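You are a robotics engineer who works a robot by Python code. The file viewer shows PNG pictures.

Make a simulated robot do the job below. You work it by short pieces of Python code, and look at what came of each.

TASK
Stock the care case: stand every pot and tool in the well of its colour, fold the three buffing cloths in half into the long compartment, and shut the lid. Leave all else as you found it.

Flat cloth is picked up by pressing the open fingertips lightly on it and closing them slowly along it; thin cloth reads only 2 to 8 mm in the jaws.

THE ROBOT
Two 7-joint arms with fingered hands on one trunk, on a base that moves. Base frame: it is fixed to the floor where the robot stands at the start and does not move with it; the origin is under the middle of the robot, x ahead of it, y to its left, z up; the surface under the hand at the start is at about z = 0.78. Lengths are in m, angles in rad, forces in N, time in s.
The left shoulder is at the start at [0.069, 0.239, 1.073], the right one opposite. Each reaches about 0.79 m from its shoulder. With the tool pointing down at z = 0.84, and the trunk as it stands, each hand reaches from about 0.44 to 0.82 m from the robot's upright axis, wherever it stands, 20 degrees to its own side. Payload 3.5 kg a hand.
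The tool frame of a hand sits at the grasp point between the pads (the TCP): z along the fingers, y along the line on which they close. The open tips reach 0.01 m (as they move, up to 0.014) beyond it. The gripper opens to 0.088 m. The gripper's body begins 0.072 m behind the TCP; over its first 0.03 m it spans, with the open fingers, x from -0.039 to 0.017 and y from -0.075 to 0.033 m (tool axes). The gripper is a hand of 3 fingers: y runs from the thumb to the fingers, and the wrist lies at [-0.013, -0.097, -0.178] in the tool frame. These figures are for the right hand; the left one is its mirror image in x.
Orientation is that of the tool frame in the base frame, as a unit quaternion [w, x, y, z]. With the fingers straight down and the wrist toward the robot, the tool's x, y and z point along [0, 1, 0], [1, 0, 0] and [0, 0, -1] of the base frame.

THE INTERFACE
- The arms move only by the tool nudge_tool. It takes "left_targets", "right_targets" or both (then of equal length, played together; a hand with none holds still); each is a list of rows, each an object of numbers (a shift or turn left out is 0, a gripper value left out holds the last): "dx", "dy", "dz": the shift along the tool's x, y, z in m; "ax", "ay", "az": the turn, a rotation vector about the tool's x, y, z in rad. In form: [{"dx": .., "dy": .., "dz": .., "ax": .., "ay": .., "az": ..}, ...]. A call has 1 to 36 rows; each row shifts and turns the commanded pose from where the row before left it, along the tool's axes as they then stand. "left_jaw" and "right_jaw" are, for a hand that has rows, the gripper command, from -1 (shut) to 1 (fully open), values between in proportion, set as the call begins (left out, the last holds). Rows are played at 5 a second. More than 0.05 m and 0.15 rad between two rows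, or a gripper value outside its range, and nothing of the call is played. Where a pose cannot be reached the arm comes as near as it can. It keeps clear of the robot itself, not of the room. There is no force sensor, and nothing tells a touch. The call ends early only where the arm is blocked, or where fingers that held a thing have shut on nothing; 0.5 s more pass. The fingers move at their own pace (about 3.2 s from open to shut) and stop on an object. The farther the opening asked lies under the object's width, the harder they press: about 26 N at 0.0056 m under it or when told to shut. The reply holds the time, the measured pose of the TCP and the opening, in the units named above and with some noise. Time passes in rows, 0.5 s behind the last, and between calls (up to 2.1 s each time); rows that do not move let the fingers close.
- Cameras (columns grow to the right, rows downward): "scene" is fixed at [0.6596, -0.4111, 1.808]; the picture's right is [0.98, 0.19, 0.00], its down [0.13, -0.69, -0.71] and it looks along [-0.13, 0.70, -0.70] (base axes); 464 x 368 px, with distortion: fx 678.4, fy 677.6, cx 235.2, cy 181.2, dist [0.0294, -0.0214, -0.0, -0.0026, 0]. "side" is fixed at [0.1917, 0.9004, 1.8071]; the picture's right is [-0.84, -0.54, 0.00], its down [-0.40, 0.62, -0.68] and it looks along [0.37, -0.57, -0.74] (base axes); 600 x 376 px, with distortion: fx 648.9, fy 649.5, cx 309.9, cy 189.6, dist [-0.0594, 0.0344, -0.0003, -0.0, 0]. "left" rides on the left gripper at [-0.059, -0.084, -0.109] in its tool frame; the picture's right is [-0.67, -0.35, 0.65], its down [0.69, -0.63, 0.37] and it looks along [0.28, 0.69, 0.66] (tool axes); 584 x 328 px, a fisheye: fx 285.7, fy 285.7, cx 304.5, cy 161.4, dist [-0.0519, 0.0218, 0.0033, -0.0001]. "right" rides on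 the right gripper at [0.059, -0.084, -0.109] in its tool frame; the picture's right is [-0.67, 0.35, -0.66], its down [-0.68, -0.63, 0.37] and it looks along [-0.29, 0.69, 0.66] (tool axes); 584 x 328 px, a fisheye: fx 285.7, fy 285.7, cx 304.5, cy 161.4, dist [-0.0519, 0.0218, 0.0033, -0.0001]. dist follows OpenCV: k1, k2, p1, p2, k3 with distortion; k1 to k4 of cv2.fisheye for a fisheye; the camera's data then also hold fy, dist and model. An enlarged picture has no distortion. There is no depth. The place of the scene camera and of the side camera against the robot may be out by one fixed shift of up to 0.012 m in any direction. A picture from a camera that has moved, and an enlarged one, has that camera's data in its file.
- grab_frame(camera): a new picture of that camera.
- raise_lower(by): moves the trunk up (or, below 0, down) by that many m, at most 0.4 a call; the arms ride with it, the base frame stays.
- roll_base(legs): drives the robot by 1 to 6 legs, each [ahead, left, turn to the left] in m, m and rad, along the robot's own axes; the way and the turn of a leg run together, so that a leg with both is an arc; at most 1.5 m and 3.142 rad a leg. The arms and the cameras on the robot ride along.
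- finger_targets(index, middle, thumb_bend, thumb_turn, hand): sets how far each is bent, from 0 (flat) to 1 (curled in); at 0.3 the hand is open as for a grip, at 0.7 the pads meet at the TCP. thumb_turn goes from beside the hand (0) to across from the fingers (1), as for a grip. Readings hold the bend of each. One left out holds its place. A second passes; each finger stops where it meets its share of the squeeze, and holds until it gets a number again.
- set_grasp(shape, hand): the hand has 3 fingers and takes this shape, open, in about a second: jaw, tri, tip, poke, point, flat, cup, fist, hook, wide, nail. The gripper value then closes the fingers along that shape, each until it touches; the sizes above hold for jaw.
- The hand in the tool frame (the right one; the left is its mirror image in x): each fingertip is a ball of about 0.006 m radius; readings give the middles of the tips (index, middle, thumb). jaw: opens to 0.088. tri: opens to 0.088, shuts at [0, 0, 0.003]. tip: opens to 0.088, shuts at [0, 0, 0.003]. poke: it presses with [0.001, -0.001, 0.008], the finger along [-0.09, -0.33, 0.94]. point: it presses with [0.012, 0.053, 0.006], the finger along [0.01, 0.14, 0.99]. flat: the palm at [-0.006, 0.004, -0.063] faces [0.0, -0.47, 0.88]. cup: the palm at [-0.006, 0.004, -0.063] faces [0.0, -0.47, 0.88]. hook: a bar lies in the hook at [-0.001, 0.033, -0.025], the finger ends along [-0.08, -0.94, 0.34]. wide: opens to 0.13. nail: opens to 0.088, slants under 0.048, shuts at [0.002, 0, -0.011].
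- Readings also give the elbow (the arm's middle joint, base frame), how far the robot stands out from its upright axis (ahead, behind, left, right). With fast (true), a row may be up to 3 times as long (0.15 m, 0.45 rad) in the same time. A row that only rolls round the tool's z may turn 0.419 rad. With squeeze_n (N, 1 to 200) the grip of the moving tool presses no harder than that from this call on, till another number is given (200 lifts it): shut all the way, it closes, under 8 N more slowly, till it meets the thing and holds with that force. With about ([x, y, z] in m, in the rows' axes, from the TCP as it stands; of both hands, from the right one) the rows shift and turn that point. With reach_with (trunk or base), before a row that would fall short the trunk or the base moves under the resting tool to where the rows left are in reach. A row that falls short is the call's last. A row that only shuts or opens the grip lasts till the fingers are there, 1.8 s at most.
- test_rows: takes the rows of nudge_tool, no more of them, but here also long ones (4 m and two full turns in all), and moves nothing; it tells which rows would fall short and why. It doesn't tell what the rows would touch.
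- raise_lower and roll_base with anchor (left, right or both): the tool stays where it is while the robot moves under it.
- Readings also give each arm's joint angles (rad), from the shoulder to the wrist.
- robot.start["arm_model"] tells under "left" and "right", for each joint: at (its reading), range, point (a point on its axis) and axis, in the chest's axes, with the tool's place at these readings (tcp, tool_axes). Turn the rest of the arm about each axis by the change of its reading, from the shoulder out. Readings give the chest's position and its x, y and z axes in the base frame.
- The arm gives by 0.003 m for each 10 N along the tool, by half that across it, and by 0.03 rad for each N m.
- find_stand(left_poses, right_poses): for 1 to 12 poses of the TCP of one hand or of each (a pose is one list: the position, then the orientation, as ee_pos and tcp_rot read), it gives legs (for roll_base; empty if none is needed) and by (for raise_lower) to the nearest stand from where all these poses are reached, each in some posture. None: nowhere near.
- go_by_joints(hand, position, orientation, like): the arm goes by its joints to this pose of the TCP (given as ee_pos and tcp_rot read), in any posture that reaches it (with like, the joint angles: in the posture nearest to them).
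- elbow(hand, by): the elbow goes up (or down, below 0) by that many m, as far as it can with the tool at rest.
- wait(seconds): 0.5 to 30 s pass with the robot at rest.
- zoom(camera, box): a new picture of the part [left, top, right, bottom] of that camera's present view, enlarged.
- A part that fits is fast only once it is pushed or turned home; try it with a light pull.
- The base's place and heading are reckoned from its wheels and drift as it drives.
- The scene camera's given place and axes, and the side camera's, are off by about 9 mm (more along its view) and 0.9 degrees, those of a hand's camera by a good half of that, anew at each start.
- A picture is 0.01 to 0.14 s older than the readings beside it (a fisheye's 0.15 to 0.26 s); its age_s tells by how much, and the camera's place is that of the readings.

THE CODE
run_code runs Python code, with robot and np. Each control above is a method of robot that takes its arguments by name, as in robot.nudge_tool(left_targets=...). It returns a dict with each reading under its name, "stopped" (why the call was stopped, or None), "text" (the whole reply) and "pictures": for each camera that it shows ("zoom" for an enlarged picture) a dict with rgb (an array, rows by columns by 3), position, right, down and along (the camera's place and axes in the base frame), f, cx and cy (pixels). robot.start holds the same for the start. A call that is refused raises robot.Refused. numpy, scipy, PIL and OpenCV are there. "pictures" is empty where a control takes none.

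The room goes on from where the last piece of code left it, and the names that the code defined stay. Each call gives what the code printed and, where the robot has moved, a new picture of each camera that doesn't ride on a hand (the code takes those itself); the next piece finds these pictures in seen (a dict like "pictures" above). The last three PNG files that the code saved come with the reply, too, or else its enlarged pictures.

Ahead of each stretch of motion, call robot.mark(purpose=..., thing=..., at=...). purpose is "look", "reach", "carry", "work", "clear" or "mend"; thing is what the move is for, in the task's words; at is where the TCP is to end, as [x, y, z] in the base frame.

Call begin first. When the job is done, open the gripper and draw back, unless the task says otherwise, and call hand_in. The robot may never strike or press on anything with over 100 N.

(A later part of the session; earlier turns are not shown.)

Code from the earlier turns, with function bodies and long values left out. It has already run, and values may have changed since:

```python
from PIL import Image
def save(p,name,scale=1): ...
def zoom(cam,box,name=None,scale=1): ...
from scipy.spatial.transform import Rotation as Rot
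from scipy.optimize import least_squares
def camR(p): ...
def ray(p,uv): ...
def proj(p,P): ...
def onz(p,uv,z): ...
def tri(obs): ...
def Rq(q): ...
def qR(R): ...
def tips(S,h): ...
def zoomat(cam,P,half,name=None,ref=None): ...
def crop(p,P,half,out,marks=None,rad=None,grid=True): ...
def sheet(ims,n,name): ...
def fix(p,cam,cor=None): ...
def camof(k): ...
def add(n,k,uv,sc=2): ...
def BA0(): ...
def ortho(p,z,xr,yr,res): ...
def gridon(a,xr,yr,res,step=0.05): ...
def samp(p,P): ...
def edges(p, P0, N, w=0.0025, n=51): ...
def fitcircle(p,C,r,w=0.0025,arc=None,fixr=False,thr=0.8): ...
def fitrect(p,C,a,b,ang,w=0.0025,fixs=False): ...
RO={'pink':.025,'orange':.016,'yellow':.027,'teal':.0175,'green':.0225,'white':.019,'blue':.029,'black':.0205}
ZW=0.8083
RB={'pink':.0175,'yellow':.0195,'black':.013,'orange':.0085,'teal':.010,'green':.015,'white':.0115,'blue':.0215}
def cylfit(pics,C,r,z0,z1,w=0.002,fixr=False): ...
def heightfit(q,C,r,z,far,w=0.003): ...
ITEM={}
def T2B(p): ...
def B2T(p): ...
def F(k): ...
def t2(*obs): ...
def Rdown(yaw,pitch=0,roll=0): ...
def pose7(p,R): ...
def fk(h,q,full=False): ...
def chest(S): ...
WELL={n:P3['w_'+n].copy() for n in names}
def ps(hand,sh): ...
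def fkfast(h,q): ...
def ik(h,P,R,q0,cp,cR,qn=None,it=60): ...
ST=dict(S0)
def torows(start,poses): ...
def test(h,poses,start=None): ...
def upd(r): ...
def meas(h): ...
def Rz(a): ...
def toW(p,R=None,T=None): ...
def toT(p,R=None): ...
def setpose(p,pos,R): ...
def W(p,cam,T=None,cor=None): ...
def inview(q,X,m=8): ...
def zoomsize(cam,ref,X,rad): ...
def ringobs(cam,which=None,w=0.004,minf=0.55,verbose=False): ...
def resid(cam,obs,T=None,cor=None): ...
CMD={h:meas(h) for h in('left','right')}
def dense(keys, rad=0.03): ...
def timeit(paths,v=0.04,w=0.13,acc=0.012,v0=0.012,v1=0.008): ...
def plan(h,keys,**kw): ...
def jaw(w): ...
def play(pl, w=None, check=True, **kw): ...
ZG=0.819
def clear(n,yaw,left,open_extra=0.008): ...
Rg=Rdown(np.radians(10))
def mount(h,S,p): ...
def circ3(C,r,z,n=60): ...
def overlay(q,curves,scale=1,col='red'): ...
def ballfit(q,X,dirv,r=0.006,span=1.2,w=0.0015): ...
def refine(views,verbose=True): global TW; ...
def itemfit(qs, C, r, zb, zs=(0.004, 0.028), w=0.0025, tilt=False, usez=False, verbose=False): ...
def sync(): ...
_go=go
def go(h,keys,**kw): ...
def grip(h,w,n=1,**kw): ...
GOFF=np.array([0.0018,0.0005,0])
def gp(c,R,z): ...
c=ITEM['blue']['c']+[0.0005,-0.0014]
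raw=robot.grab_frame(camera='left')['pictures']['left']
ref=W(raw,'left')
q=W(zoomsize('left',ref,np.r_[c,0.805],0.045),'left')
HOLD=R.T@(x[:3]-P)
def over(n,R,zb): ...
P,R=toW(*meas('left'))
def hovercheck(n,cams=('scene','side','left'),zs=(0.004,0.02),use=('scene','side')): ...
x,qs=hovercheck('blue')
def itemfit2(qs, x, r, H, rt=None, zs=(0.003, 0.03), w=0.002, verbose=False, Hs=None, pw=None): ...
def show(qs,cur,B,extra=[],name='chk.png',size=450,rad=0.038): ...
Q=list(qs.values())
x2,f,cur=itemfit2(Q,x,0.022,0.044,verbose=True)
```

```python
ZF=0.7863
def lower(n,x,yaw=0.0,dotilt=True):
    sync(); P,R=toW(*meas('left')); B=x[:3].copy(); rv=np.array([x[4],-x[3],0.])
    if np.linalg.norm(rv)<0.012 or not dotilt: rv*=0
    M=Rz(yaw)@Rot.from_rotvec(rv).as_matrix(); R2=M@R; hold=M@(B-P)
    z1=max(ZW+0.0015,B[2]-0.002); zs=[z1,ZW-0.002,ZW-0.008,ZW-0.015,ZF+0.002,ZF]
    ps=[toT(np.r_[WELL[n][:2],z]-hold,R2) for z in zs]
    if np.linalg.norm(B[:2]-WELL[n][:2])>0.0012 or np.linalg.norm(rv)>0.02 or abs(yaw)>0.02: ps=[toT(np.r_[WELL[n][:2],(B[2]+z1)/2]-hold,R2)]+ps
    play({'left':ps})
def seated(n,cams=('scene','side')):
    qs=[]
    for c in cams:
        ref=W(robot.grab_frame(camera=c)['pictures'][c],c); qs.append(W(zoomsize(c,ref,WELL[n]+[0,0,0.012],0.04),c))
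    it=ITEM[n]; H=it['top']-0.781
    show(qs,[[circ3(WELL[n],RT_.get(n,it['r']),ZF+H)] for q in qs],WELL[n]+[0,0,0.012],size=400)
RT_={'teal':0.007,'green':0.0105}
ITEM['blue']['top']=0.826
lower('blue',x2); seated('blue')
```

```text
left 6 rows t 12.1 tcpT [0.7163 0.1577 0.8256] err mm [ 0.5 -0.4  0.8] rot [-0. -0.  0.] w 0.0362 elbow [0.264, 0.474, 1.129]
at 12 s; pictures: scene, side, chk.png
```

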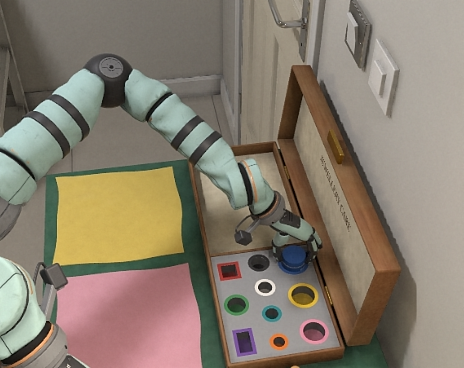

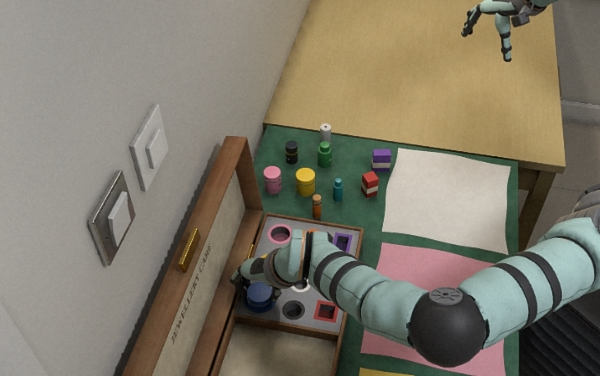

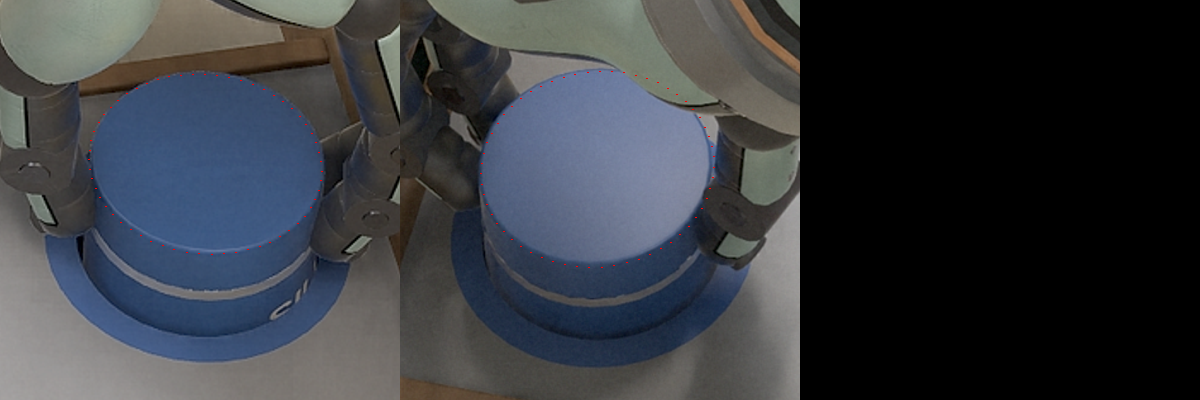

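```python
robot.mark(purpose='clear',thing='blue pot',at=[0.611,0.408,0.87])
grip('left',0.054)
def reachkeys(n,yaw,zpre=0.853,ztr=0.872):
    sync(); P,R=toW(*meas('left')); Rg=Rdown(yaw); c=ITEM[n]['c']; keys=[(np.r_[P[:2],ztr],R,0.02)]
    Pt=B2T(P); Ct=B2T(np.r_[c,0])
    if Pt[0]>0.68 or Ct[0]>0.70:
        keys.append((T2B([0.675,-0.035,ztr+0.004]),Rdown((yaw+np.arctan2(R[1,1],R[0,1]))/2),0.06))
    keys+=[(gp(c,Rg,ztr),Rg,0.018),(gp(c,Rg,zpre),Rg)]
    return keys,Rg
for n in('yellow','pink','black','white'):
    keys,Rg=reachkeys(n,np.radians(-20)); ps=plan('left',keys+[(gp(ITEM[n]['c'],Rg,ZG),Rg)]); print(n,len(ps),test('left',ps)['text'].split('\n')[0])
```

```text
left 1 rows t 13.3 tcpT [0.7167 0.1581 0.8253] err mm [ 0.2  0.5 -0.3] rot [0.001 0.002 0.   ] w 0.0544 elbow [0.264, 0.474, 1.129]
yellow 12 every row is in reach
pink 13 every row is in reach
black 15 every row is in reach
white 16 every row is in reach
at 13 s; pictures: scene, side
```

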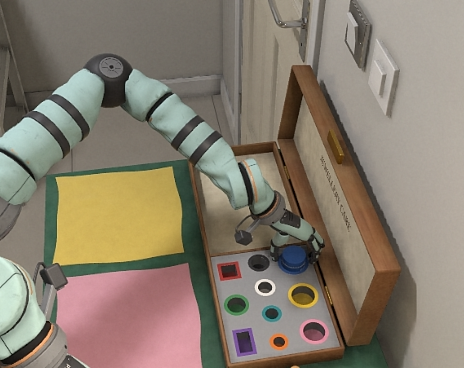

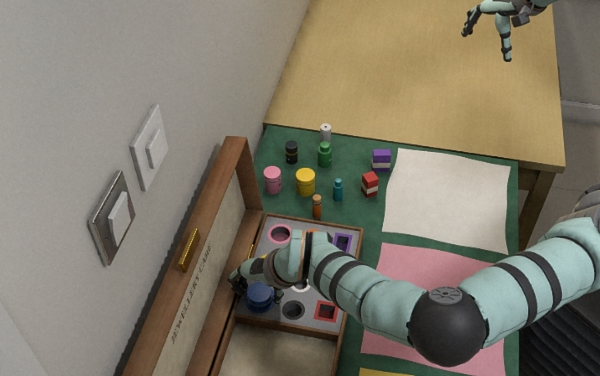

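```python
PLACED=['blue']; LIDANG=np.radians(96.3); HG=np.array([0.760,0,0.8155])
def handsph(h,w):
    m=1 if h=='right' else -1; t=w/2+0.006; s=[]
    for x in(0.005,-0.009): s+=[(m*x,t,0.003,0.007),(m*x*1.4,t+0.005,-0.013,0.009),(m*x*1.7,0.053-(0.088-w)*0.28,-0.036,0.010),(m*x*1.7,0.024,-0.068,0.012)]
    s+=[(0,-t,0.003,0.007),(0,-t-0.003,-0.016,0.009),(0,-0.03-w*0.15,-0.05,0.014),(-m*0.008,-0.02,-0.09,0.03),(m*0.062,-0.092,-0.118,0.028),(-m*0.013,-0.064,-0.134,0.045),(-m*0.013,-0.097,-0.178,0.055)]
    return np.array(s)
def dbox(P,lo,hi):
    d=np.maximum(np.array(lo)-P,P-np.array(hi)); return np.linalg.norm(np.maximum(d,0),axis=1)+np.minimum(d.max(1),0)
def lidcoords(Pt,ang):
    d=Pt-HG; e=np.array([-np.cos(ang),0,np.sin(ang)]); nrm=np.array([np.sin(ang),0,np.cos(ang)])
    return np.c_[d@e,Pt[:,1],d@nrm]
LIDB={'lidR':([0.002,-0.036,0],[0.201,-0.029,0.041]),'lidL':([0.002,0.491,0],[0.201,0.498,0.041]),'lidrear':([0.002,-0.036,0],[0.008,0.498,0.041]),'lidfront':([0.194,-0.036,0],[0.201,0.498,0.041]),'lidtop':([0.002,-0.036,0.034],[0.201,0.498,0.041]),'tab':([0.2,0.196,0.009],[0.222,0.267,0.016])}
CASEB={'front':([0.559,-0.036,0.78],[0.566,0.498,0.815]),'back':([0.751,-0.036,0.78],[0.758,0.498,0.815]),'right':([0.559,-0.036,0.78],[0.758,-0.029,0.815]),'left':([0.559,0.491,0.78],[0.758,0.498,0.815]),'block':([0.559,-0.036,0.78],[0.758,0.203,0.809]),'table':([0.251,-0.33,0.7],[0.83,0.51,0.781]),'wood':([0.15,-1.2,0.75],[0.83,-0.326,0.795]),'wall':([0.83,-2,0],[1,2,3])}
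def clearance(h,poses,w,skip=(),hold=None,sub=4,ang=None,ignore=()):
    pw=[toW(*CMD[h])]+[toW(*p) for p in poses]; best={}
    for (p0,R0),(p1,R1) in zip(pw[:-1],pw[1:]):
        for t in np.arange(1,sub+1)/sub:
            p=p0+t*(p1-p0); R=R1 if t>0.5 else R0; s=handsph(h,w)
            if hold is not None: s=np.r_[s,[[*(HOLD+[hold*np.cos(a),hold*np.sin(a),0]),0.0] for a in np.arange(8)*np.pi/4]]
            Pb=p+s[:,:3]@R.T; Pt=B2T(Pb); D={}
            for k,(lo,hi) in CASEB.items(): D[k]=dbox(Pt,lo,hi)
            Lc=lidcoords(Pt,LIDANG if ang is None else ang)
            for k,(lo,hi) in LIDB.items(): D[k]=dbox(Lc,lo,hi)
            for n,it in ITEM.items():
                if n in skip: continue
                c,top=(WELL[n][:2],it['top']+0.0055) if n in PLACED else (it['c'],it['top'])
                a=np.linalg.norm(Pb[:,:2]-c,axis=1)-{'red':.0184,'purple':.0215}.get(n,it['r']); b=Pb[:,2]-top
                D[n]=np.hypot(np.maximum(a,0),np.maximum(b,0))+np.minimum(np.maximum(a,b),0)
            for k,d in D.items():
                if k not in ignore: best[k]=min(best.get(k,9),(d-s[:,3]).min())
    return [(k,round(v*1e3)) for k,v in sorted(best.items(),key=lambda kv:kv[1])[:4]]
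LABEL={'blue':'blue pot','yellow':'yellow pot','pink':'pink pot','black':'black loupe','white':'white tool','teal':'teal bottle','orange':'orange vial','red':'red block','green':'green bottle','purple':'purple block'}
def precheck(n):
    it=ITEM[n]; qs=[]
    ref=W(robot.grab_frame(camera='left')['pictures']['left'],'left'); q=W(zoomsize('left',ref,np.r_[it['c'],0.805],0.045),'left')
    x,f,cur=itemfit2([q],np.r_[it['c'],0.781,0,0],it['r'],it['top']-0.781,RT_.get(n),zs=(0.003,0.03),w=0.0025,verbose=True,pw=[1e-2,1e-2,30,10,10,0.3])
    print(n,'seen at',((x[:2]-it['c'])*1e3).round(2),'H',x[5].round(4),round(f,2)); show([q],cur,x[:3]+[0,0,0.022],rad=0.045); return x[:2]
def reach(n,yaw,w,dry=False):
    global Rg
    keys,Rg=reachkeys(n,np.radians(yaw)); ps=plan('left',keys,v1=0.006); cl=clearance('left',ps,w,skip=(PLACED[-1],)); cl2=clearance('left',ps+[toT(gp(ITEM[n]['c'],Rg,ZG),Rg)],w,skip=(PLACED[-1],n)); print(cl,cl2)
    if dry or min(cl[0][1],cl2[0][1])<2: print('not moved'); return
    robot.mark(purpose='reach',thing=LABEL[n],at=[float(v) for v in toT(gp(ITEM[n]['c'],Rg,ZG))])
    play({'left':ps},w); print(ST['left_joint angles'])
    return True
if reach('yellow',-15,0.054): c=precheck('yellow')
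```

```text
[('lidrear', 4), ('back', 4), ('block', 10), ('yellow', 20)] [('lidrear', 4), ('back', 4), ('block', 10), ('pink', 13)]
left 12 rows t 16.4 tcpT [ 0.6962 -0.1434  0.8529] err mm [-1.  -0.8 -0.1] rot [ 0.  0. -0.] w 0.0548 elbow [0.41, 0.297, 1.184]
[-1.016, 2.552, 0.803, 1.499, 1.623, -0.527, 1.121]
{(0, 'bot'): 1.0, (0, 's-1'): 0.7, (0, 's1'): 0.9, (0, 'top'): 0.9}
yellow seen at [ 0.22 -1.05] H 0.0472 0.89
at 16 s; pictures: scene, side, chk.png
```

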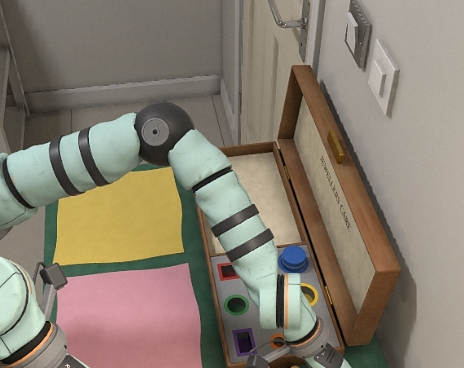

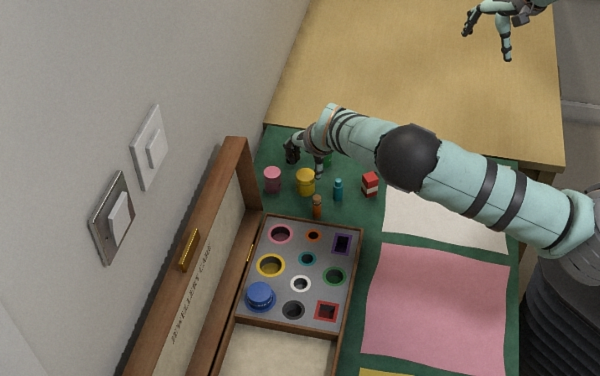

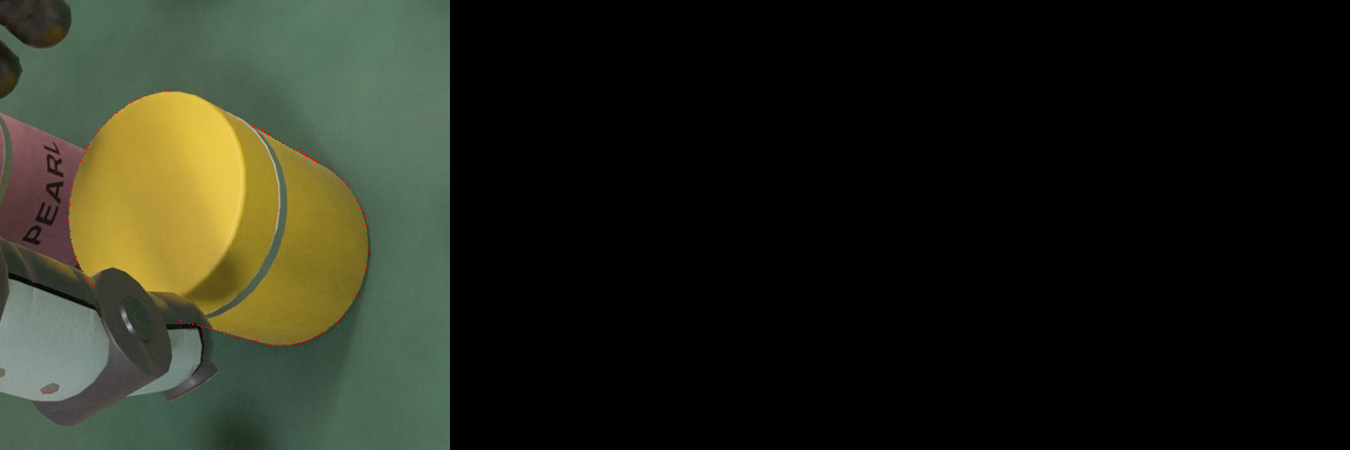

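```python
def take(n,c,zg=ZG,sq=10):
    global HOLD
    go('left',[(gp(c,Rg,0.842),Rg,0.01),(gp(c,Rg,zg),Rg)],v=0.02,v1=0.005)
    grip('left',0.0,squeeze_n=sq); print(ST['left_fingertips'])
    P,R=toW(*meas('left')); it=ITEM[n]
    ref=W(robot.grab_frame(camera='left')['pictures']['left'],'left'); q=W(zoomsize('left',ref,np.r_[c,0.805],0.045),'left')
    if n in RB:
        x,f,cur=itemfit2([q],np.r_[c,0.781,0,0],it['r'],it['top']-0.781,RT_.get(n),zs=(0.003,0.025),w=0.002,verbose=True,pw=[1e-2,1e-2,30,10,10,0.3])
        HOLD=R.T@(x[:3]-P); print('moved',((x[:2]-c)*1e3).round(2),'HOLD',HOLD,round(f,2)); show([q],cur,x[:3]+[0,0,0.022],rad=0.045,name='take.png')
        return f
    HOLD=R.T@(np.r_[c,0.781]-P); show([q],[[]],np.r_[c,0.803],rad=0.045,name='take.png'); return 1
def carry(n,yaw,zb=0.856,aim=(0.0,0.0)):
    global Rw
    sync(); P,R=toW(*meas('left')); Rw=Rdown(np.radians(yaw)); B=P+R@HOLD; Bt=B2T(B); Wt=B2T(WELL[n]); y0=np.arctan2(R[1,1],R[0,1])
    keys=[(P+[0,0,zb-B[2]],Rg,0.02)]
    if Bt[0]>0.70 or Wt[0]>0.70:
        Rm=Rdown((y0+np.radians(yaw))/2); keys.append((T2B([0.68,-0.045,zb+0.002])-Rm@HOLD,Rm,0.05))
    aim=np.r_[aim,0]
    keys+=[(over(n,Rw,zb)+aim,Rw,0.016),(over(n,Rw,ZW+0.0045)+aim,Rw)]
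    ps=plan('left',keys,v1=0.005); w=ST['left_width']; cl=clearance('left',ps,w,skip=(n,),hold={'red':.0184,'purple':.0215}.get(n,ITEM[n]['r']),ignore=('table','block')); print(cl)
    if cl[0][1]<2: print('not moved'); return
    robot.mark(purpose='carry',thing=LABEL[n],at=[float(v) for v in toT(over(n,Rw,ZF))])
    play({'left':ps}); print(ST['left_joint angles']); return True
def hover(n,cams=('scene','side','left')):
    P,R=toW(*meas('left')); B=P+R@HOLD; qs=[]; it=ITEM[n]
    for c in cams:
        ref=W(robot.grab_frame(camera=c)['pictures'][c],c); q=W(zoomsize(c,ref,B+[0,0,0.015],0.045),c)
        if c=='left':
            C,_,e,f=fitcircle(q,WELL[n],RO[n],w=0.002,fixr=True); print('left ring shift',((C-WELL[n])*1e3).round(2),round(f,2))
            if f>0.25: q=setpose(q,q['position']-(C-WELL[n]),camR(q))
        qs.append(q)
    x,f,cur=itemfit2(qs,np.r_[B,0,0],it['r'],it['top']-0.781,RT_.get(n),w=0.0025,verbose=True)
    print('item-well mm',((x[:2]-WELL[n][:2])*1e3).round(2),'z',x[2].round(4),'tilt',x[3:5].round(3),'H',x[5].round(4),round(f,2),'kin',((B-WELL[n])*1e3).round(2))
    show(qs,cur,x[:3]+[0,0,0.018],extra=[circ3(WELL[n],RO[n]-.006,ZW)],rad=0.04); return x,qs
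ITEM['yellow']['top']=0.828
f=take('yellow',c)
if f>0.5 and ST['left_width']>0.025 and carry('yellow',5,aim=(0.0008,0.0008)): x,qs=hover('yellow')
```

```text
Traceback (most recent call last):
  File "code31", line 4, in take
    go('left',[(gp(c,Rg,0.842),Rg,0.01),(gp(c,Rg,zg),Rg)],v=0.02,v1=0.005)
    ~~^^^^^^^^^^^^^^^^^^^^^^^^^^^^^^^^^^^^^^^^^^^^^^^^^^^^^^^^^^^^^^^^^^^^
  File "code25", line 6, in go
    sync(); return _go(h,keys,**kw)
                   ~~~^^^^^^^^^^^^^
  File "code21", line 46, in go
    return play({h:plan(h,keys,**kw)},w,**({'squeeze_n':squeeze_n} if squeeze_n else {}))
  File "code21", line 36, in play
    if 'every row is in reach' not in t: raise RuntimeError(t)
                                         ^^^^^^^^^^^^^^^^^^^^^
RuntimeError: left hand would fall short: row 3 (row 3: joint 1, 2 at its end (1 is at the shoulder); short by 0.008 m and 0.0 rad; another posture of the arm reaches the last pose; with reach_with the robot looks for a place from which the rows are in reach)
left fingertips at the last pose, as now bent (base frame): [[0.734, 0.101, 0.815], [0.738, 0.115, 0.816], [0.671, 0.124, 0.816]]
at 16 s; pictures: scene, side
```

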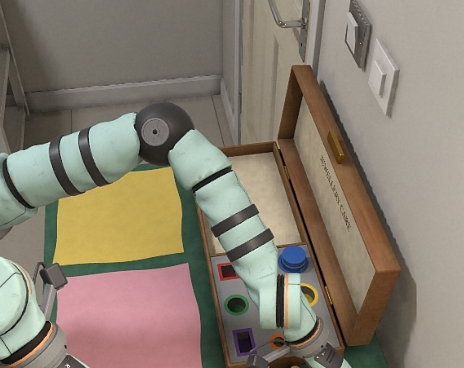

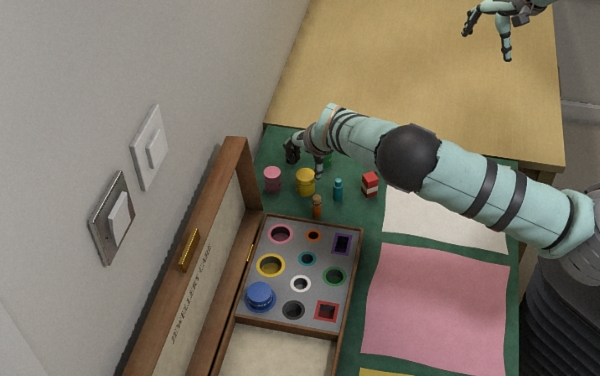

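```python
for ya in(-22,-28,-35,-42):
    R2=Rdown(np.radians(ya)); sync(); ps=plan('left',[(gp(c,R2,0.838),R2,0.01),(gp(c,R2,ZG),R2)],v=0.02,v1=0.005)
    cp,cR=chest(ST); q=ST['left_joint angles']
    for p in ps: q,e,er,m=ik('left',*p,q,cp,cR)
    print(ya,test('left',ps)['text'].split('\n')[0],q.round(2),round(e,1),clearance('left',ps,0.054))
```

```text
-22 left hand would fall short: row 3 (row 3: joint 1, 2 at its end (1 is at the shoulder); short by 0.006 m and 0.0 rad; another posture of the arm reaches the last pose; with reach_with the robot looks for a place from which the rows are in reach) [-1.15  2.57  0.86  1.41  1.67 -0.39  0.87] 6.5 [('yellow', 6), ('pink', 18), ('teal', 26), ('orange', 26)]
-28 left hand would fall short: row 4 (row 4: joint 1, 2 at its end (1 is at the shoulder); short by 0.005 m and 0.0 rad; another posture of the arm reaches the last pose; with reach_with the robot looks for a place from which the rows are in reach) [-1.15  2.57  0.84  1.39  1.93 -0.33  0.51] 6.3 [('yellow', 6), ('pink', 22), ('orange', 24), ('teal', 28)]
-35 left hand would fall short: row 5 (row 5: joint 1, 2 at its end (1 is at the shoulder); short by 0.008 m and 0.0 rad; another posture of the arm reaches the last pose; with reach_with the robot looks for a place from which the rows are in reach) [-1.15  2.57  0.81  1.34  2.35 -0.31 -0.01] 9.5 [('yellow', 6), ('orange', 22), ('pink', 26), ('table', 28)]
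-42 left hand would fall short: row 5, 6 (row 5: joint 1, 2 at its end (1 is at the shoulder); short by 0.004 m and 0.017 rad; another posture of the arm reaches the last pose; with reach_with the robot looks for a place from which the rows are in reach) [-1.15  2.57  0.79  1.29  2.77 -0.36 -0.49] 16.3 [('yellow', 6), ('orange', 22), ('pink', 26), ('table', 28)]
at 16 s; pictures: scene, side
```

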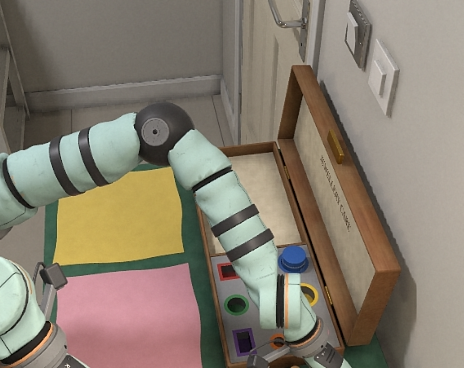

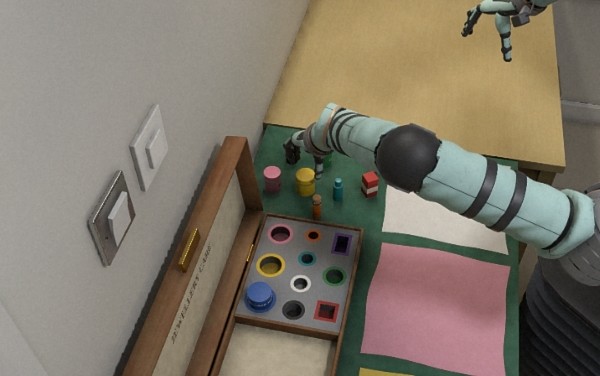

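```python
robot.mark(purpose='reach',thing='yellow pot',at=[float(v) for v in toT(gp(c,Rg,ZG))])
r=upd(robot.raise_lower(by=-0.05,anchor='left')); print(r['text'])
c=precheck('yellow')
sync(); ps=plan('left',[(gp(c,Rg,0.842),Rg,0.01),(gp(c,Rg,ZG),Rg)],v=0.02,v1=0.005); print(test('left',ps)['text'])
```

```text
time_s: 17.9
left_ee_pos: [0.7025, 0.1149, 0.8544]
left_tcp_rot: [0.001, 0.795, 0.607, 0.001]
left_width: 0.0548
left_shape: jaw
left_bend: [0.45, 0.46, 0.45, 0.99]
left_fingertips: [[-0.0049, 0.0339, 0.0038], [0.0096, 0.0334, 0.0036], [0.0004, -0.033, 0.0036]]
left_joint angles: [-0.763, 2.377, 0.833, 1.644, 1.698, -0.737, 1.103]
left_elbow: [0.407, 0.327, 1.144]
right_ee_pos: [0.454, -0.1075, 1.0669]
right_tcp_rot: [-0.001, 0.822, 0.57, -0.002]
right_width: 0.0877
right_shape: jaw
right_bend: [0.3, 0.3, 0.3, 0.97]
right_fingertips: [[0.0056, 0.0486, 0.0019], [-0.0083, 0.0502, 0.0025], [0.0002, -0.0497, 0.0017]]
right_joint angles: [2.712, 0.703, -1.593, 1.752, -1.902, 1.703, -2.066]
right_elbow: [0.218, -0.337, 1.265]
trunk travel left (down, up): [-0.107, 0.347]
robot x, y, heading: [-0.0009, 0.0006, -0.361]
stands out: [0.68, 0.26, 0.53, 0.3]
chest position: [0.0636, -0.0224, 1.018]
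chest axes: [[0.8892, -0.333, -0.3138], [0.3503, 0.9366, -0.0013], [0.2944, -0.1088, 0.9495]]
{(0, 'bot'): 1.0, (0, 's-1'): 0.8, (0, 's1'): 0.9, (0, 'top'): 0.9}
yellow seen at [-0.68 -0.22] H 0.0472 0.92
every row is in reach
left fingertips at the last pose, as now bent (base frame): [[0.733, 0.102, 0.814], [0.737, 0.116, 0.815], [0.67, 0.124, 0.815]]
at 18 s; pictures: scene, side, chk.png
```

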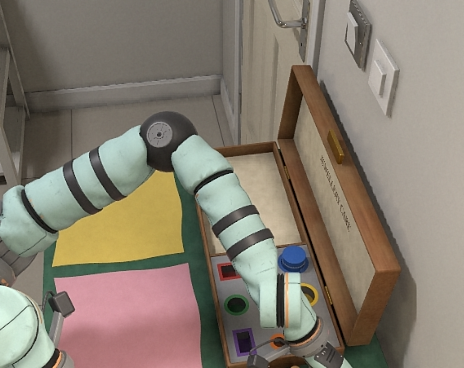

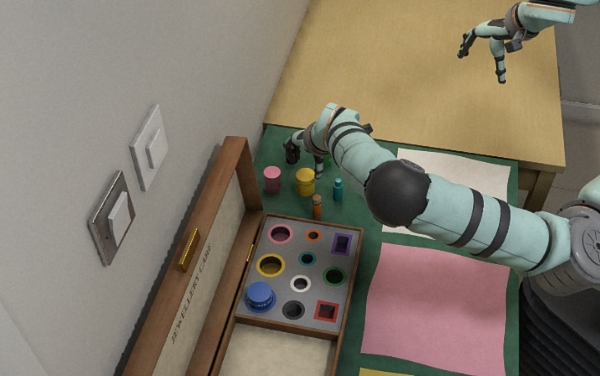

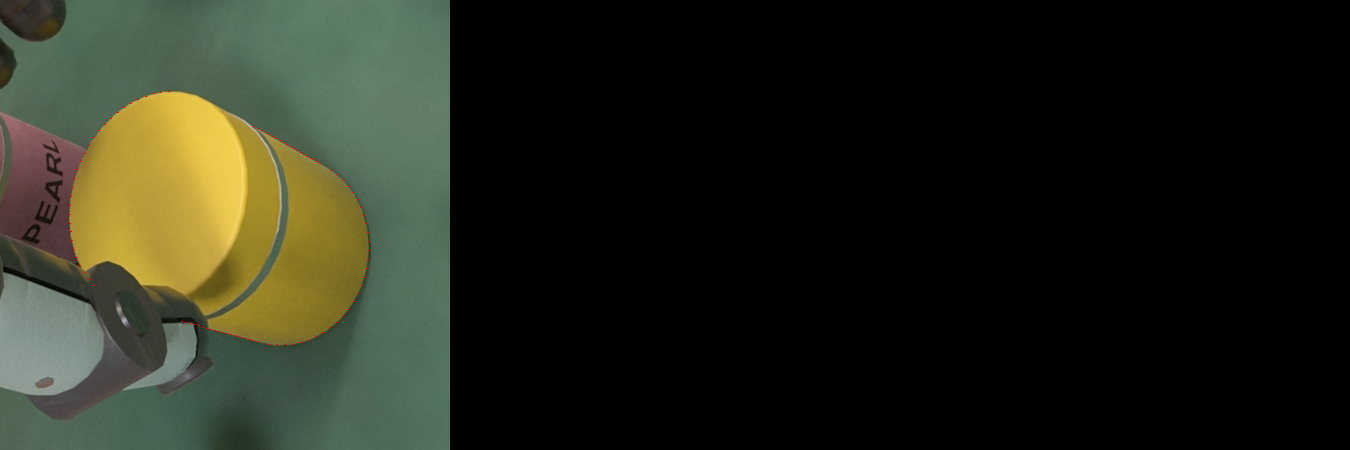

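```python
f=take('yellow',c)
if f>0.5 and ST['left_width']>0.025 and carry('yellow',5,aim=(0.0005,0.0005)): x,qs=hover('yellow')
```

```text
left 3 rows t 19.0 tcpT [ 0.6965 -0.1429  0.8175] err mm [-0.3  0.  -1.5] rot [-0.001  0.002 -0.   ] w 0.0548 elbow [0.416, 0.318, 1.135]
left 1 rows t 20.5 tcpT [ 0.6966 -0.1429  0.8172] err mm [ 0.2  0.  -0.3] rot [ 0.     0.003 -0.   ] w 0.0333 elbow [0.416, 0.318, 1.135]
[[-0.0055, 0.0215, 0.0036], [0.0108, 0.0221, 0.0025], [0.0, -0.0245, 0.0016]]
{(0, 'bot'): 1.0, (0, 's-1'): 0.2, (0, 's1'): 1.0, (0, 'top'): 0.7}
moved [-0.61  0.28] HOLD [0.002  0.0001 0.0362] 0.77
[('back', 14), ('pink', 18), ('orange', 22), ('lidrear', 23)]
left 11 rows t 23.1 tcpT [0.7168 0.0826 0.8499] err mm [-0.2  0.7  0.9] rot [-0.     0.003 -0.005] w 0.0325 elbow [0.285, 0.469, 1.054]
[-0.529, 1.662, 0.773, 1.864, 1.555, -1.159, 1.127]
left ring shift [-0.1   0.68  0.  ] 0.64
{(0, 'bot'): 1.0, (0, 's-1'): 0.7, (0, 's1'): 0.7, (0, 'top'): 1.0, (1, 'bot'): 0.5, (1, 's-1'): 0.8, (1, 's1'): 0.4, (1, 'top'): 0.5, (2, 'bot'): 0.3, (2, 's-1'): 0.3, (2, 's1'): 1.0, (2, 'top'): 0.8}
item-well mm [-0.56  0.65] z 0.8134 tilt [0.007 0.006] H 0.0475 0.68 kin [0.24 1.17 5.44]
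at 23 s; pictures: scene, side, take.png, chk.png
```

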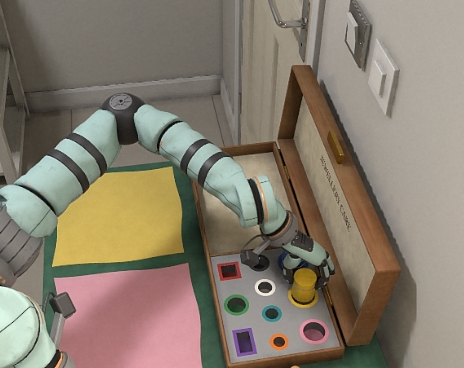

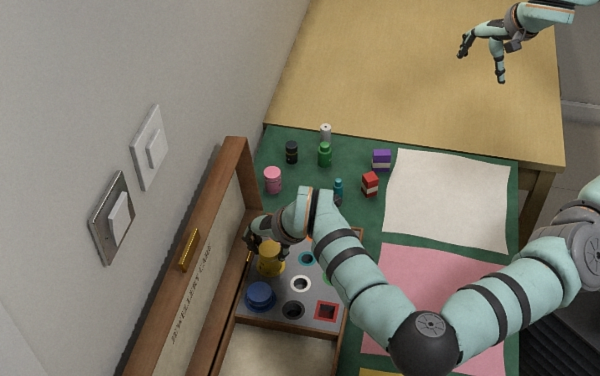

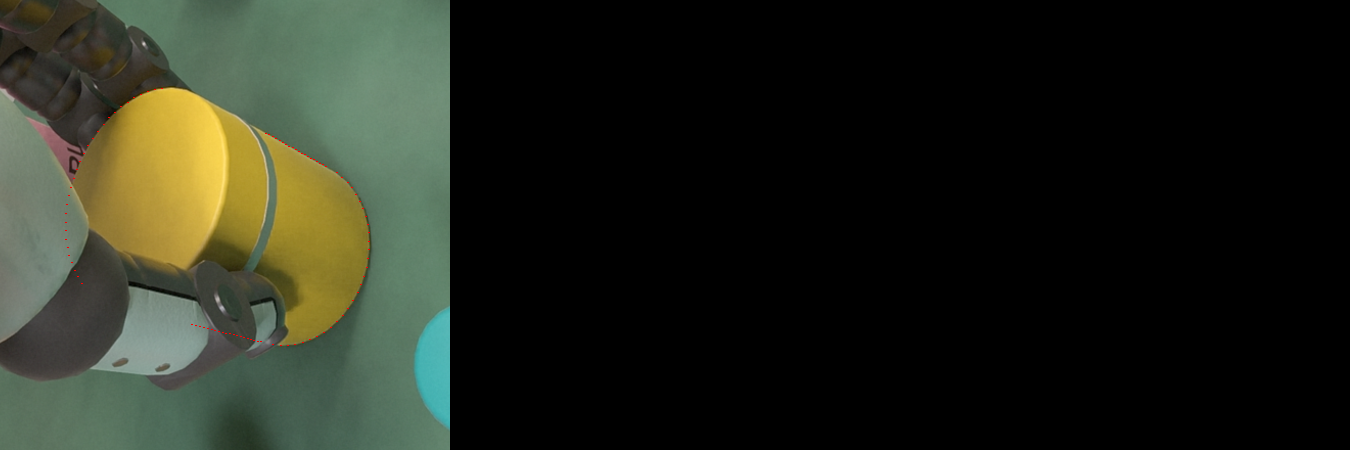

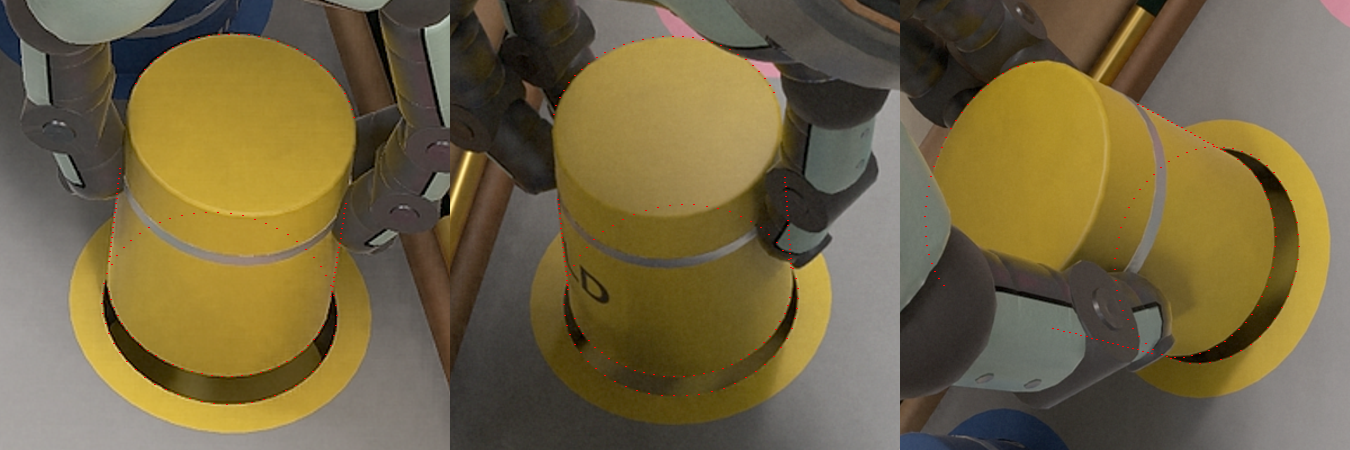

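```python
lower('yellow',x); seated('yellow')
```

```text
left 6 rows t 24.6 tcpT [0.7176 0.0813 0.823 ] err mm [ 0.6 -0.3  0.2] rot [ 0.    -0.     0.008] w 0.0325 elbow [0.29, 0.466, 1.057]
at 25 s; pictures: scene, side, chk.png
```

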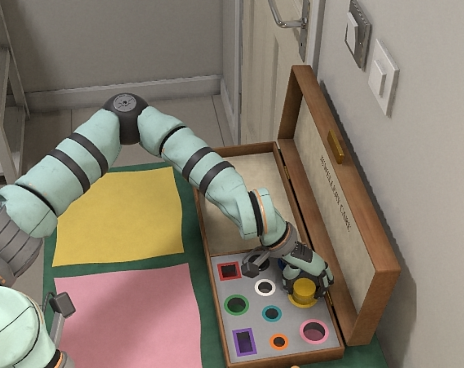

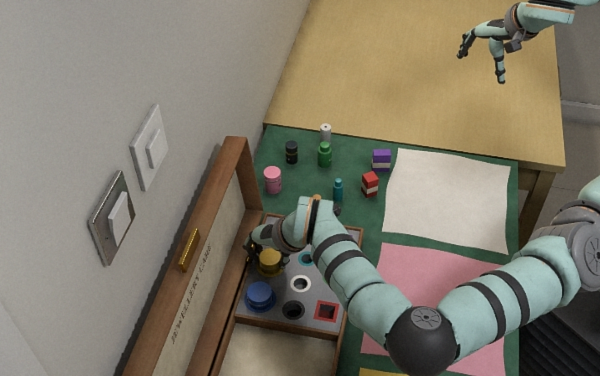

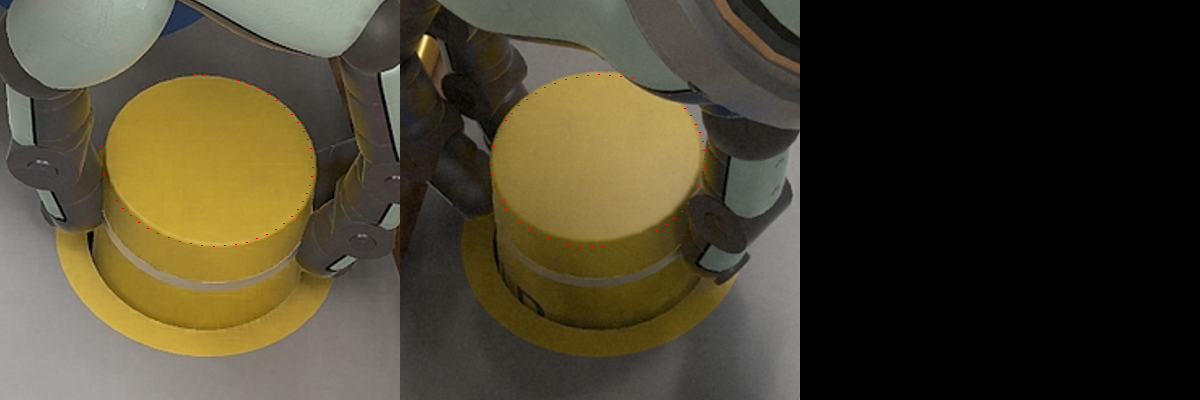

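```python
def release(n,w):
    P,R=toW(*meas('left')); robot.mark(purpose='clear',thing=LABEL[n],at=[float(v) for v in toT(P+[0,0,0.045])])
    grip('left',w); PLACED.append(n)
def reach(n,yaw,w,dry=False,zg=ZG):
    global Rg
    keys,Rg=reachkeys(n,np.radians(yaw),zpre=zg); ps=plan('left',keys,v1=0.004,acc=0.008); cl=clearance('left',ps,w,skip=(PLACED[-1],)); print(cl)
    if dry or cl[0][1]<2: print('not moved',test('left',ps)['text']); return
    robot.mark(purpose='reach',thing=LABEL[n],at=[float(v) for v in toT(gp(ITEM[n]['c'],Rg,zg))])
    play({'left':ps},w); print(ST['left_joint angles'],ST['chest position'])
    return True
def precheck2(n):
    c=precheck(n); P,R=toW(*meas('left')); print('in tool',(R.T@(np.r_[c,0.781]-P)*1e3).round(1)); return c
release('yellow',0.051)
if reach('pink',-15,0.051): c=precheck2('pink')
```

```text
left 1 rows t 26.0 tcpT [0.7175 0.0814 0.8229] err mm [-0.1  0.1 -0.1] rot [0. 0. 0.] w 0.0498 elbow [0.29, 0.466, 1.057]
[('back', 2), ('lidrear', 4), ('pink', 7), ('block', 8)]
left 12 rows t 28.8 tcpT [ 0.7656 -0.134   0.8195] err mm [-0.8 -0.6  0.5] rot [ 0.001 -0.002 -0.007] w 0.0508 elbow [0.432, 0.2981, 1.118]
[-0.956, 2.498, 0.822, 1.295, 2.011, -0.557, 0.653] [0.0647, -0.0226, 1.0177]
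{(0, 'bot'): 0.9, (0, 's-1'): 0.4, (0, 's1'): 1.0, (0, 'top'): 0.8}
pink seen at [-0.36 -0.41] H 0.0484 0.8
in tool [ 2.1  0.8 38.5]
at 29 s; pictures: scene, side, chk.png
```

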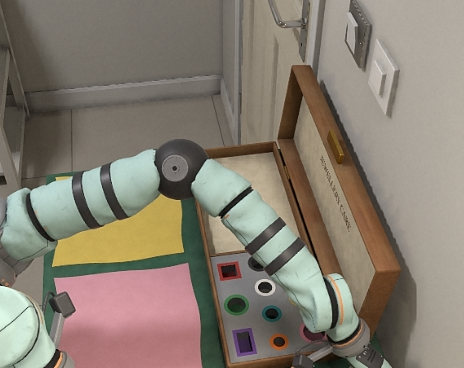

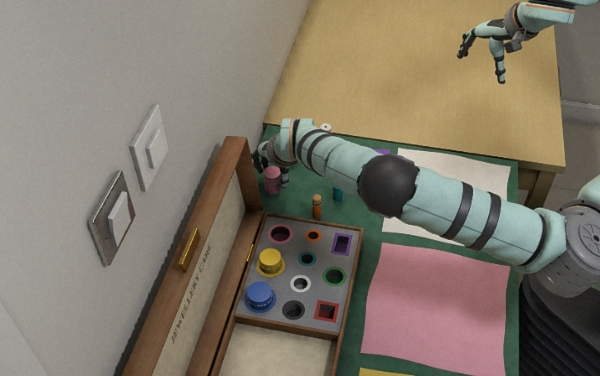

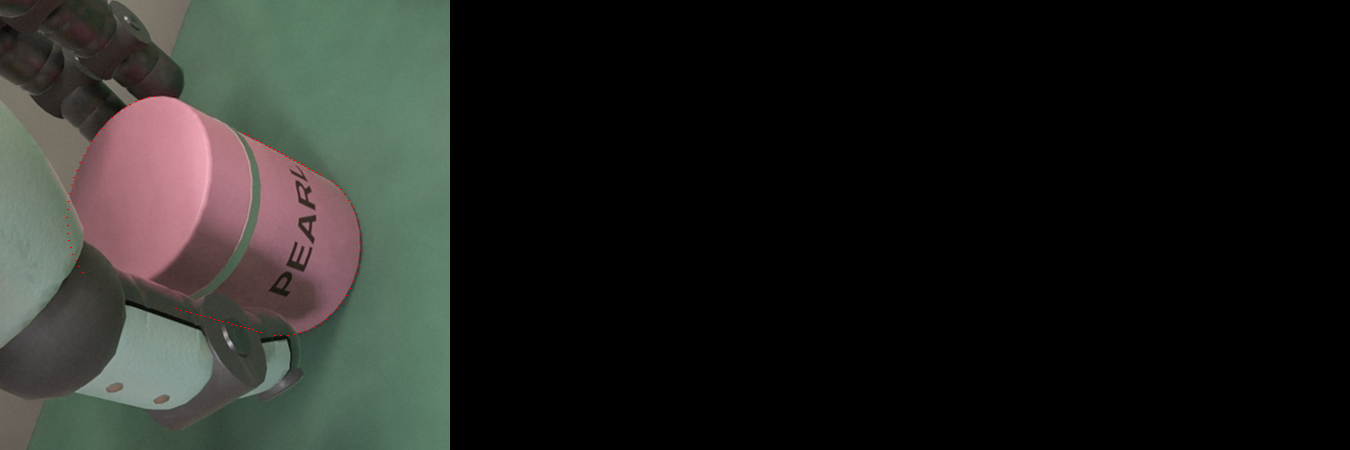

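```python
def take(n,c,sq=10):
    global HOLD
    sync(); P,R=toW(*meas('left')); tgt=gp(c,R,P[2])
    if np.linalg.norm(tgt-P)>0.0013: play({'left':[toT(tgt,R)]})
    grip('left',0.0,squeeze_n=sq); print(ST['left_fingertips'])
    P,R=toW(*meas('left')); it=ITEM[n]
    ref=W(robot.grab_frame(camera='left')['pictures']['left'],'left'); q=W(zoomsize('left',ref,np.r_[c,0.805],0.045),'left')
    if n in RB:
        x,f,cur=itemfit2([q],np.r_[c,0.781,0,0],it['r'],it['top']-0.781,RT_.get(n),zs=(0.003,0.025),w=0.002,verbose=True,pw=[1e-2,1e-2,30,10,10,0.3])
        HOLD=R.T@(x[:3]-P); print('moved',((x[:2]-c)*1e3).round(2),'HOLD',HOLD,round(f,2)); show([q],cur,x[:3]+[0,0,0.022],rad=0.045,name='take.png',size=300)
        return f
    HOLD=R.T@(np.r_[c,0.781]-P); show([q],[[]],np.r_[c,0.803],rad=0.045,name='take.png',size=300); return 1
ITEM['pink']['top']=0.8295
f=take('pink',c)
if f>0.5 and ST['left_width']>0.022 and carry('pink',5,aim=(0.0008,0.0)): x,qs=hover('pink')
```

```text
left 1 rows t 30.4 tcpT [ 0.7657 -0.1338  0.8194] err mm [ 0.   0.3 -0.1] rot [-0.     0.     0.002] w 0.0298 elbow [0.432, 0.299, 1.118]
[[-0.005, 0.0195, 0.0038], [0.0104, 0.0194, 0.0033], [0.0002, -0.0224, 0.0019]]
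{(0, 'bot'): 1.0, (0, 's-1'): 0.4, (0, 's1'): 1.0, (0, 'top'): 0.8}
moved [-1.1   0.73] HOLD [ 0.0022 -0.0004  0.0384] 0.84
[('lidR', 13), ('wall', 16), ('back', 16), ('right', 18)]
left 10 rows t 32.8 tcpT [0.7163 0.0038 0.8506] err mm [-0.8 -0.6 -0.6] rot [-0.001 -0.001 -0.001] w 0.029 elbow [0.34, 0.423, 1.11]
[-0.483, 1.97, 0.606, 1.841, 1.534, -1.019, 1.372]
left ring shift [-0.33 -0.09  0.  ] 0.53
{(0, 'bot'): 1.0, (0, 's-1'): 0.6, (0, 's1'): 0.7, (0, 'top'): 1.0, (1, 'bot'): 0.8, (1, 's-1'): 0.2, (1, 's1'): 0.3, (1, 'top'): 0.6, (2, 'bot'): 0.1, (2, 's-1'): 0.5, (2, 's1'): 0.8, (2, 'top'): 0.2}
item-well mm [-0.15 -1.07] z 0.8116 tilt [0.002 0.017] H 0.0496 0.6 kin [ 0.11 -0.7   3.94]
at 33 s; pictures: scene, side, take.png, chk.png
```

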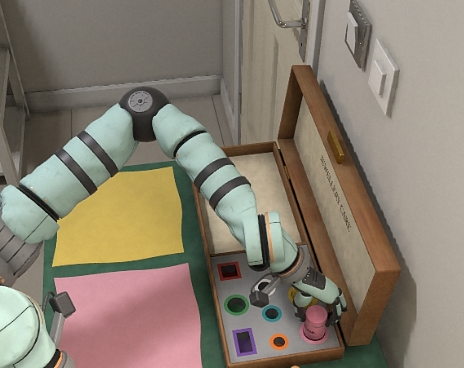

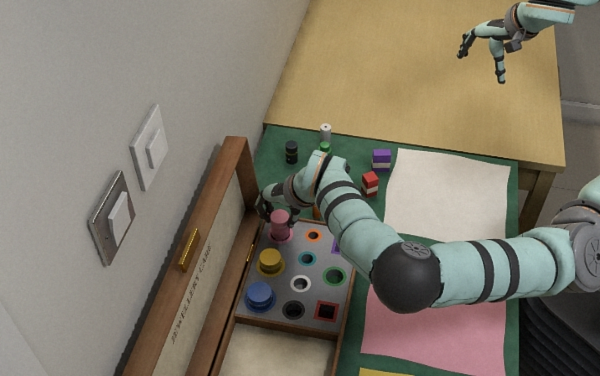

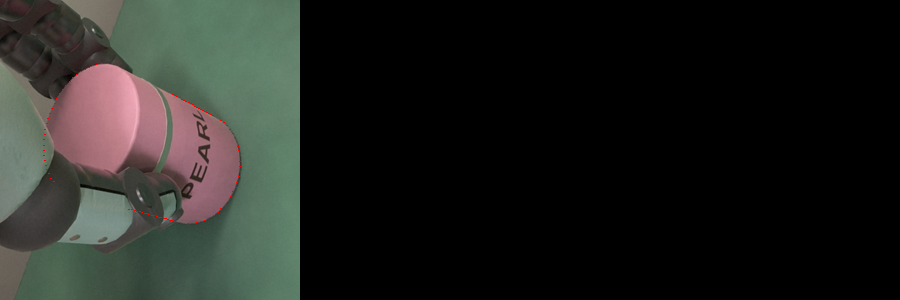

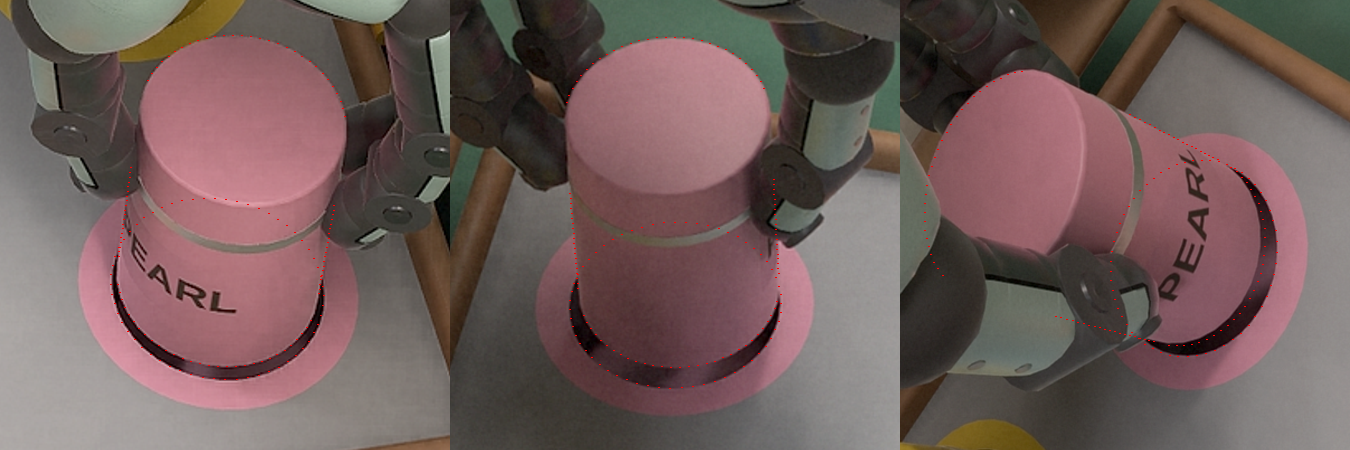

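```python
lower('pink',x,dotilt=False); seated('pink')
```

```text
left 6 rows t 34.3 tcpT [0.7171 0.0043 0.8253] err mm [ 0.4 -0.3 -0. ] rot [ 0.    -0.003  0.   ] w 0.029 elbow [0.348, 0.416, 1.114]
at 34 s; pictures: scene, side, chk.png
```

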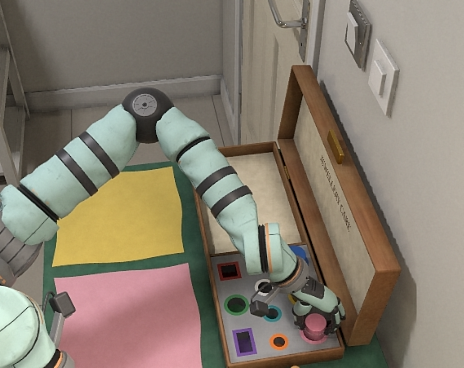

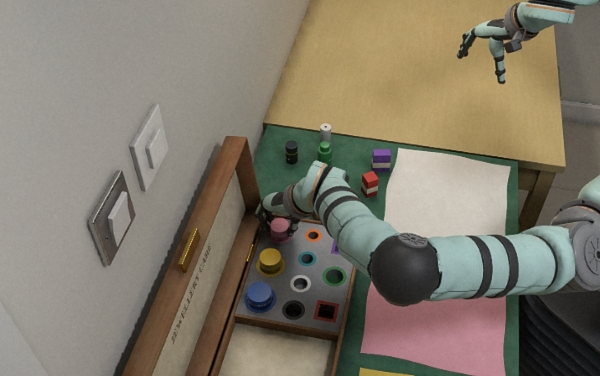

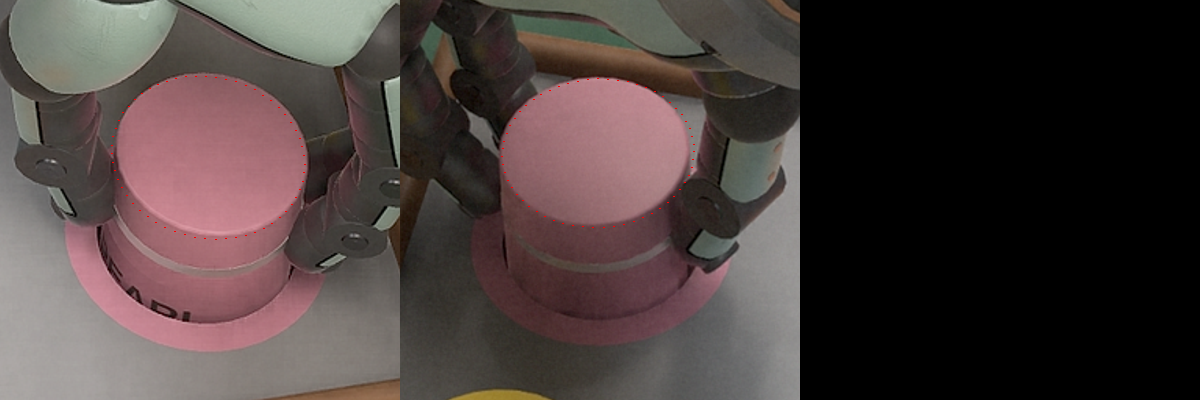

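```python
release('pink',0.045)
for n in('black','white','green','teal','orange'):
    print(n); reach(n,-20,0.043,dry=True)
Image.new('RGB',(8,8)).save('chk.png')
```

```text
left 1 rows t 35.4 tcpT [0.7171 0.0043 0.8253] err mm [0. 0. 0.] rot [0. 0. 0.] w 0.0432 elbow [0.348, 0.416, 1.114]
black
[('back', 5), ('black', 7), ('lidrear', 8), ('lidR', 8)]
not moved left hand would fall short: row 9, 10, 11 (row 9: joint 1, 2 at its end (1 is at the shoulder); short by 0.015 m and 0.017 rad; another posture of the arm reaches the last pose; with reach_with the robot looks for a place from which the rows are in reach)
left fingertips at the last pose, as now bent (base frame): [[0.802, 0.044, 0.815], [0.807, 0.058, 0.815], [0.75, 0.068, 0.816]]
white
[('back', 5), ('lidrear', 8), ('lidR', 8), ('white', 9)]
not moved left hand would fall short: row 10, 11, 12, 13 (row 10: joint 1, 2 at its end (1 is at the shoulder); short by 0.029 m and 0.017 rad; another posture of the arm reaches the last pose; with reach_with the robot looks for a place from which the rows are in reach)
left fingertips at the last pose, as now bent (base frame): [[0.768, -0.043, 0.815], [0.773, -0.029, 0.815], [0.716, -0.018, 0.816]]
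green
[('back', 5), ('green', 5), ('lidrear', 8), ('lidR', 8)]
not moved left hand would fall short: row 12 (row 12: joint 1, 2 at its end (1 is at the shoulder); short by 0.005 m and 0.0 rad; another posture of the arm reaches the last pose; with reach_with the robot looks for a place from which the rows are in reach)
left fingertips at the last pose, as now bent (base frame): [[0.736, 0.012, 0.815], [0.742, 0.026, 0.815], [0.685, 0.036, 0.816]]
teal
[('back', 5), ('lidrear', 8), ('lidR', 8), ('block', 10)]
not moved every row is in reach
left fingertips at the last pose, as now bent (base frame): [[0.659, 0.084, 0.815], [0.664, 0.098, 0.815], [0.607, 0.108, 0.816]]
orange
[('back', 5), ('lidrear', 8), ('lidR', 8), ('block', 10)]
not moved every row is in reach
left fingertips at the last pose, as now bent (base frame): [[0.669, 0.149, 0.815], [0.675, 0.163, 0.815], [0.618, 0.173, 0.816]]
at 35 s; pictures: scene, side, chk.png
```

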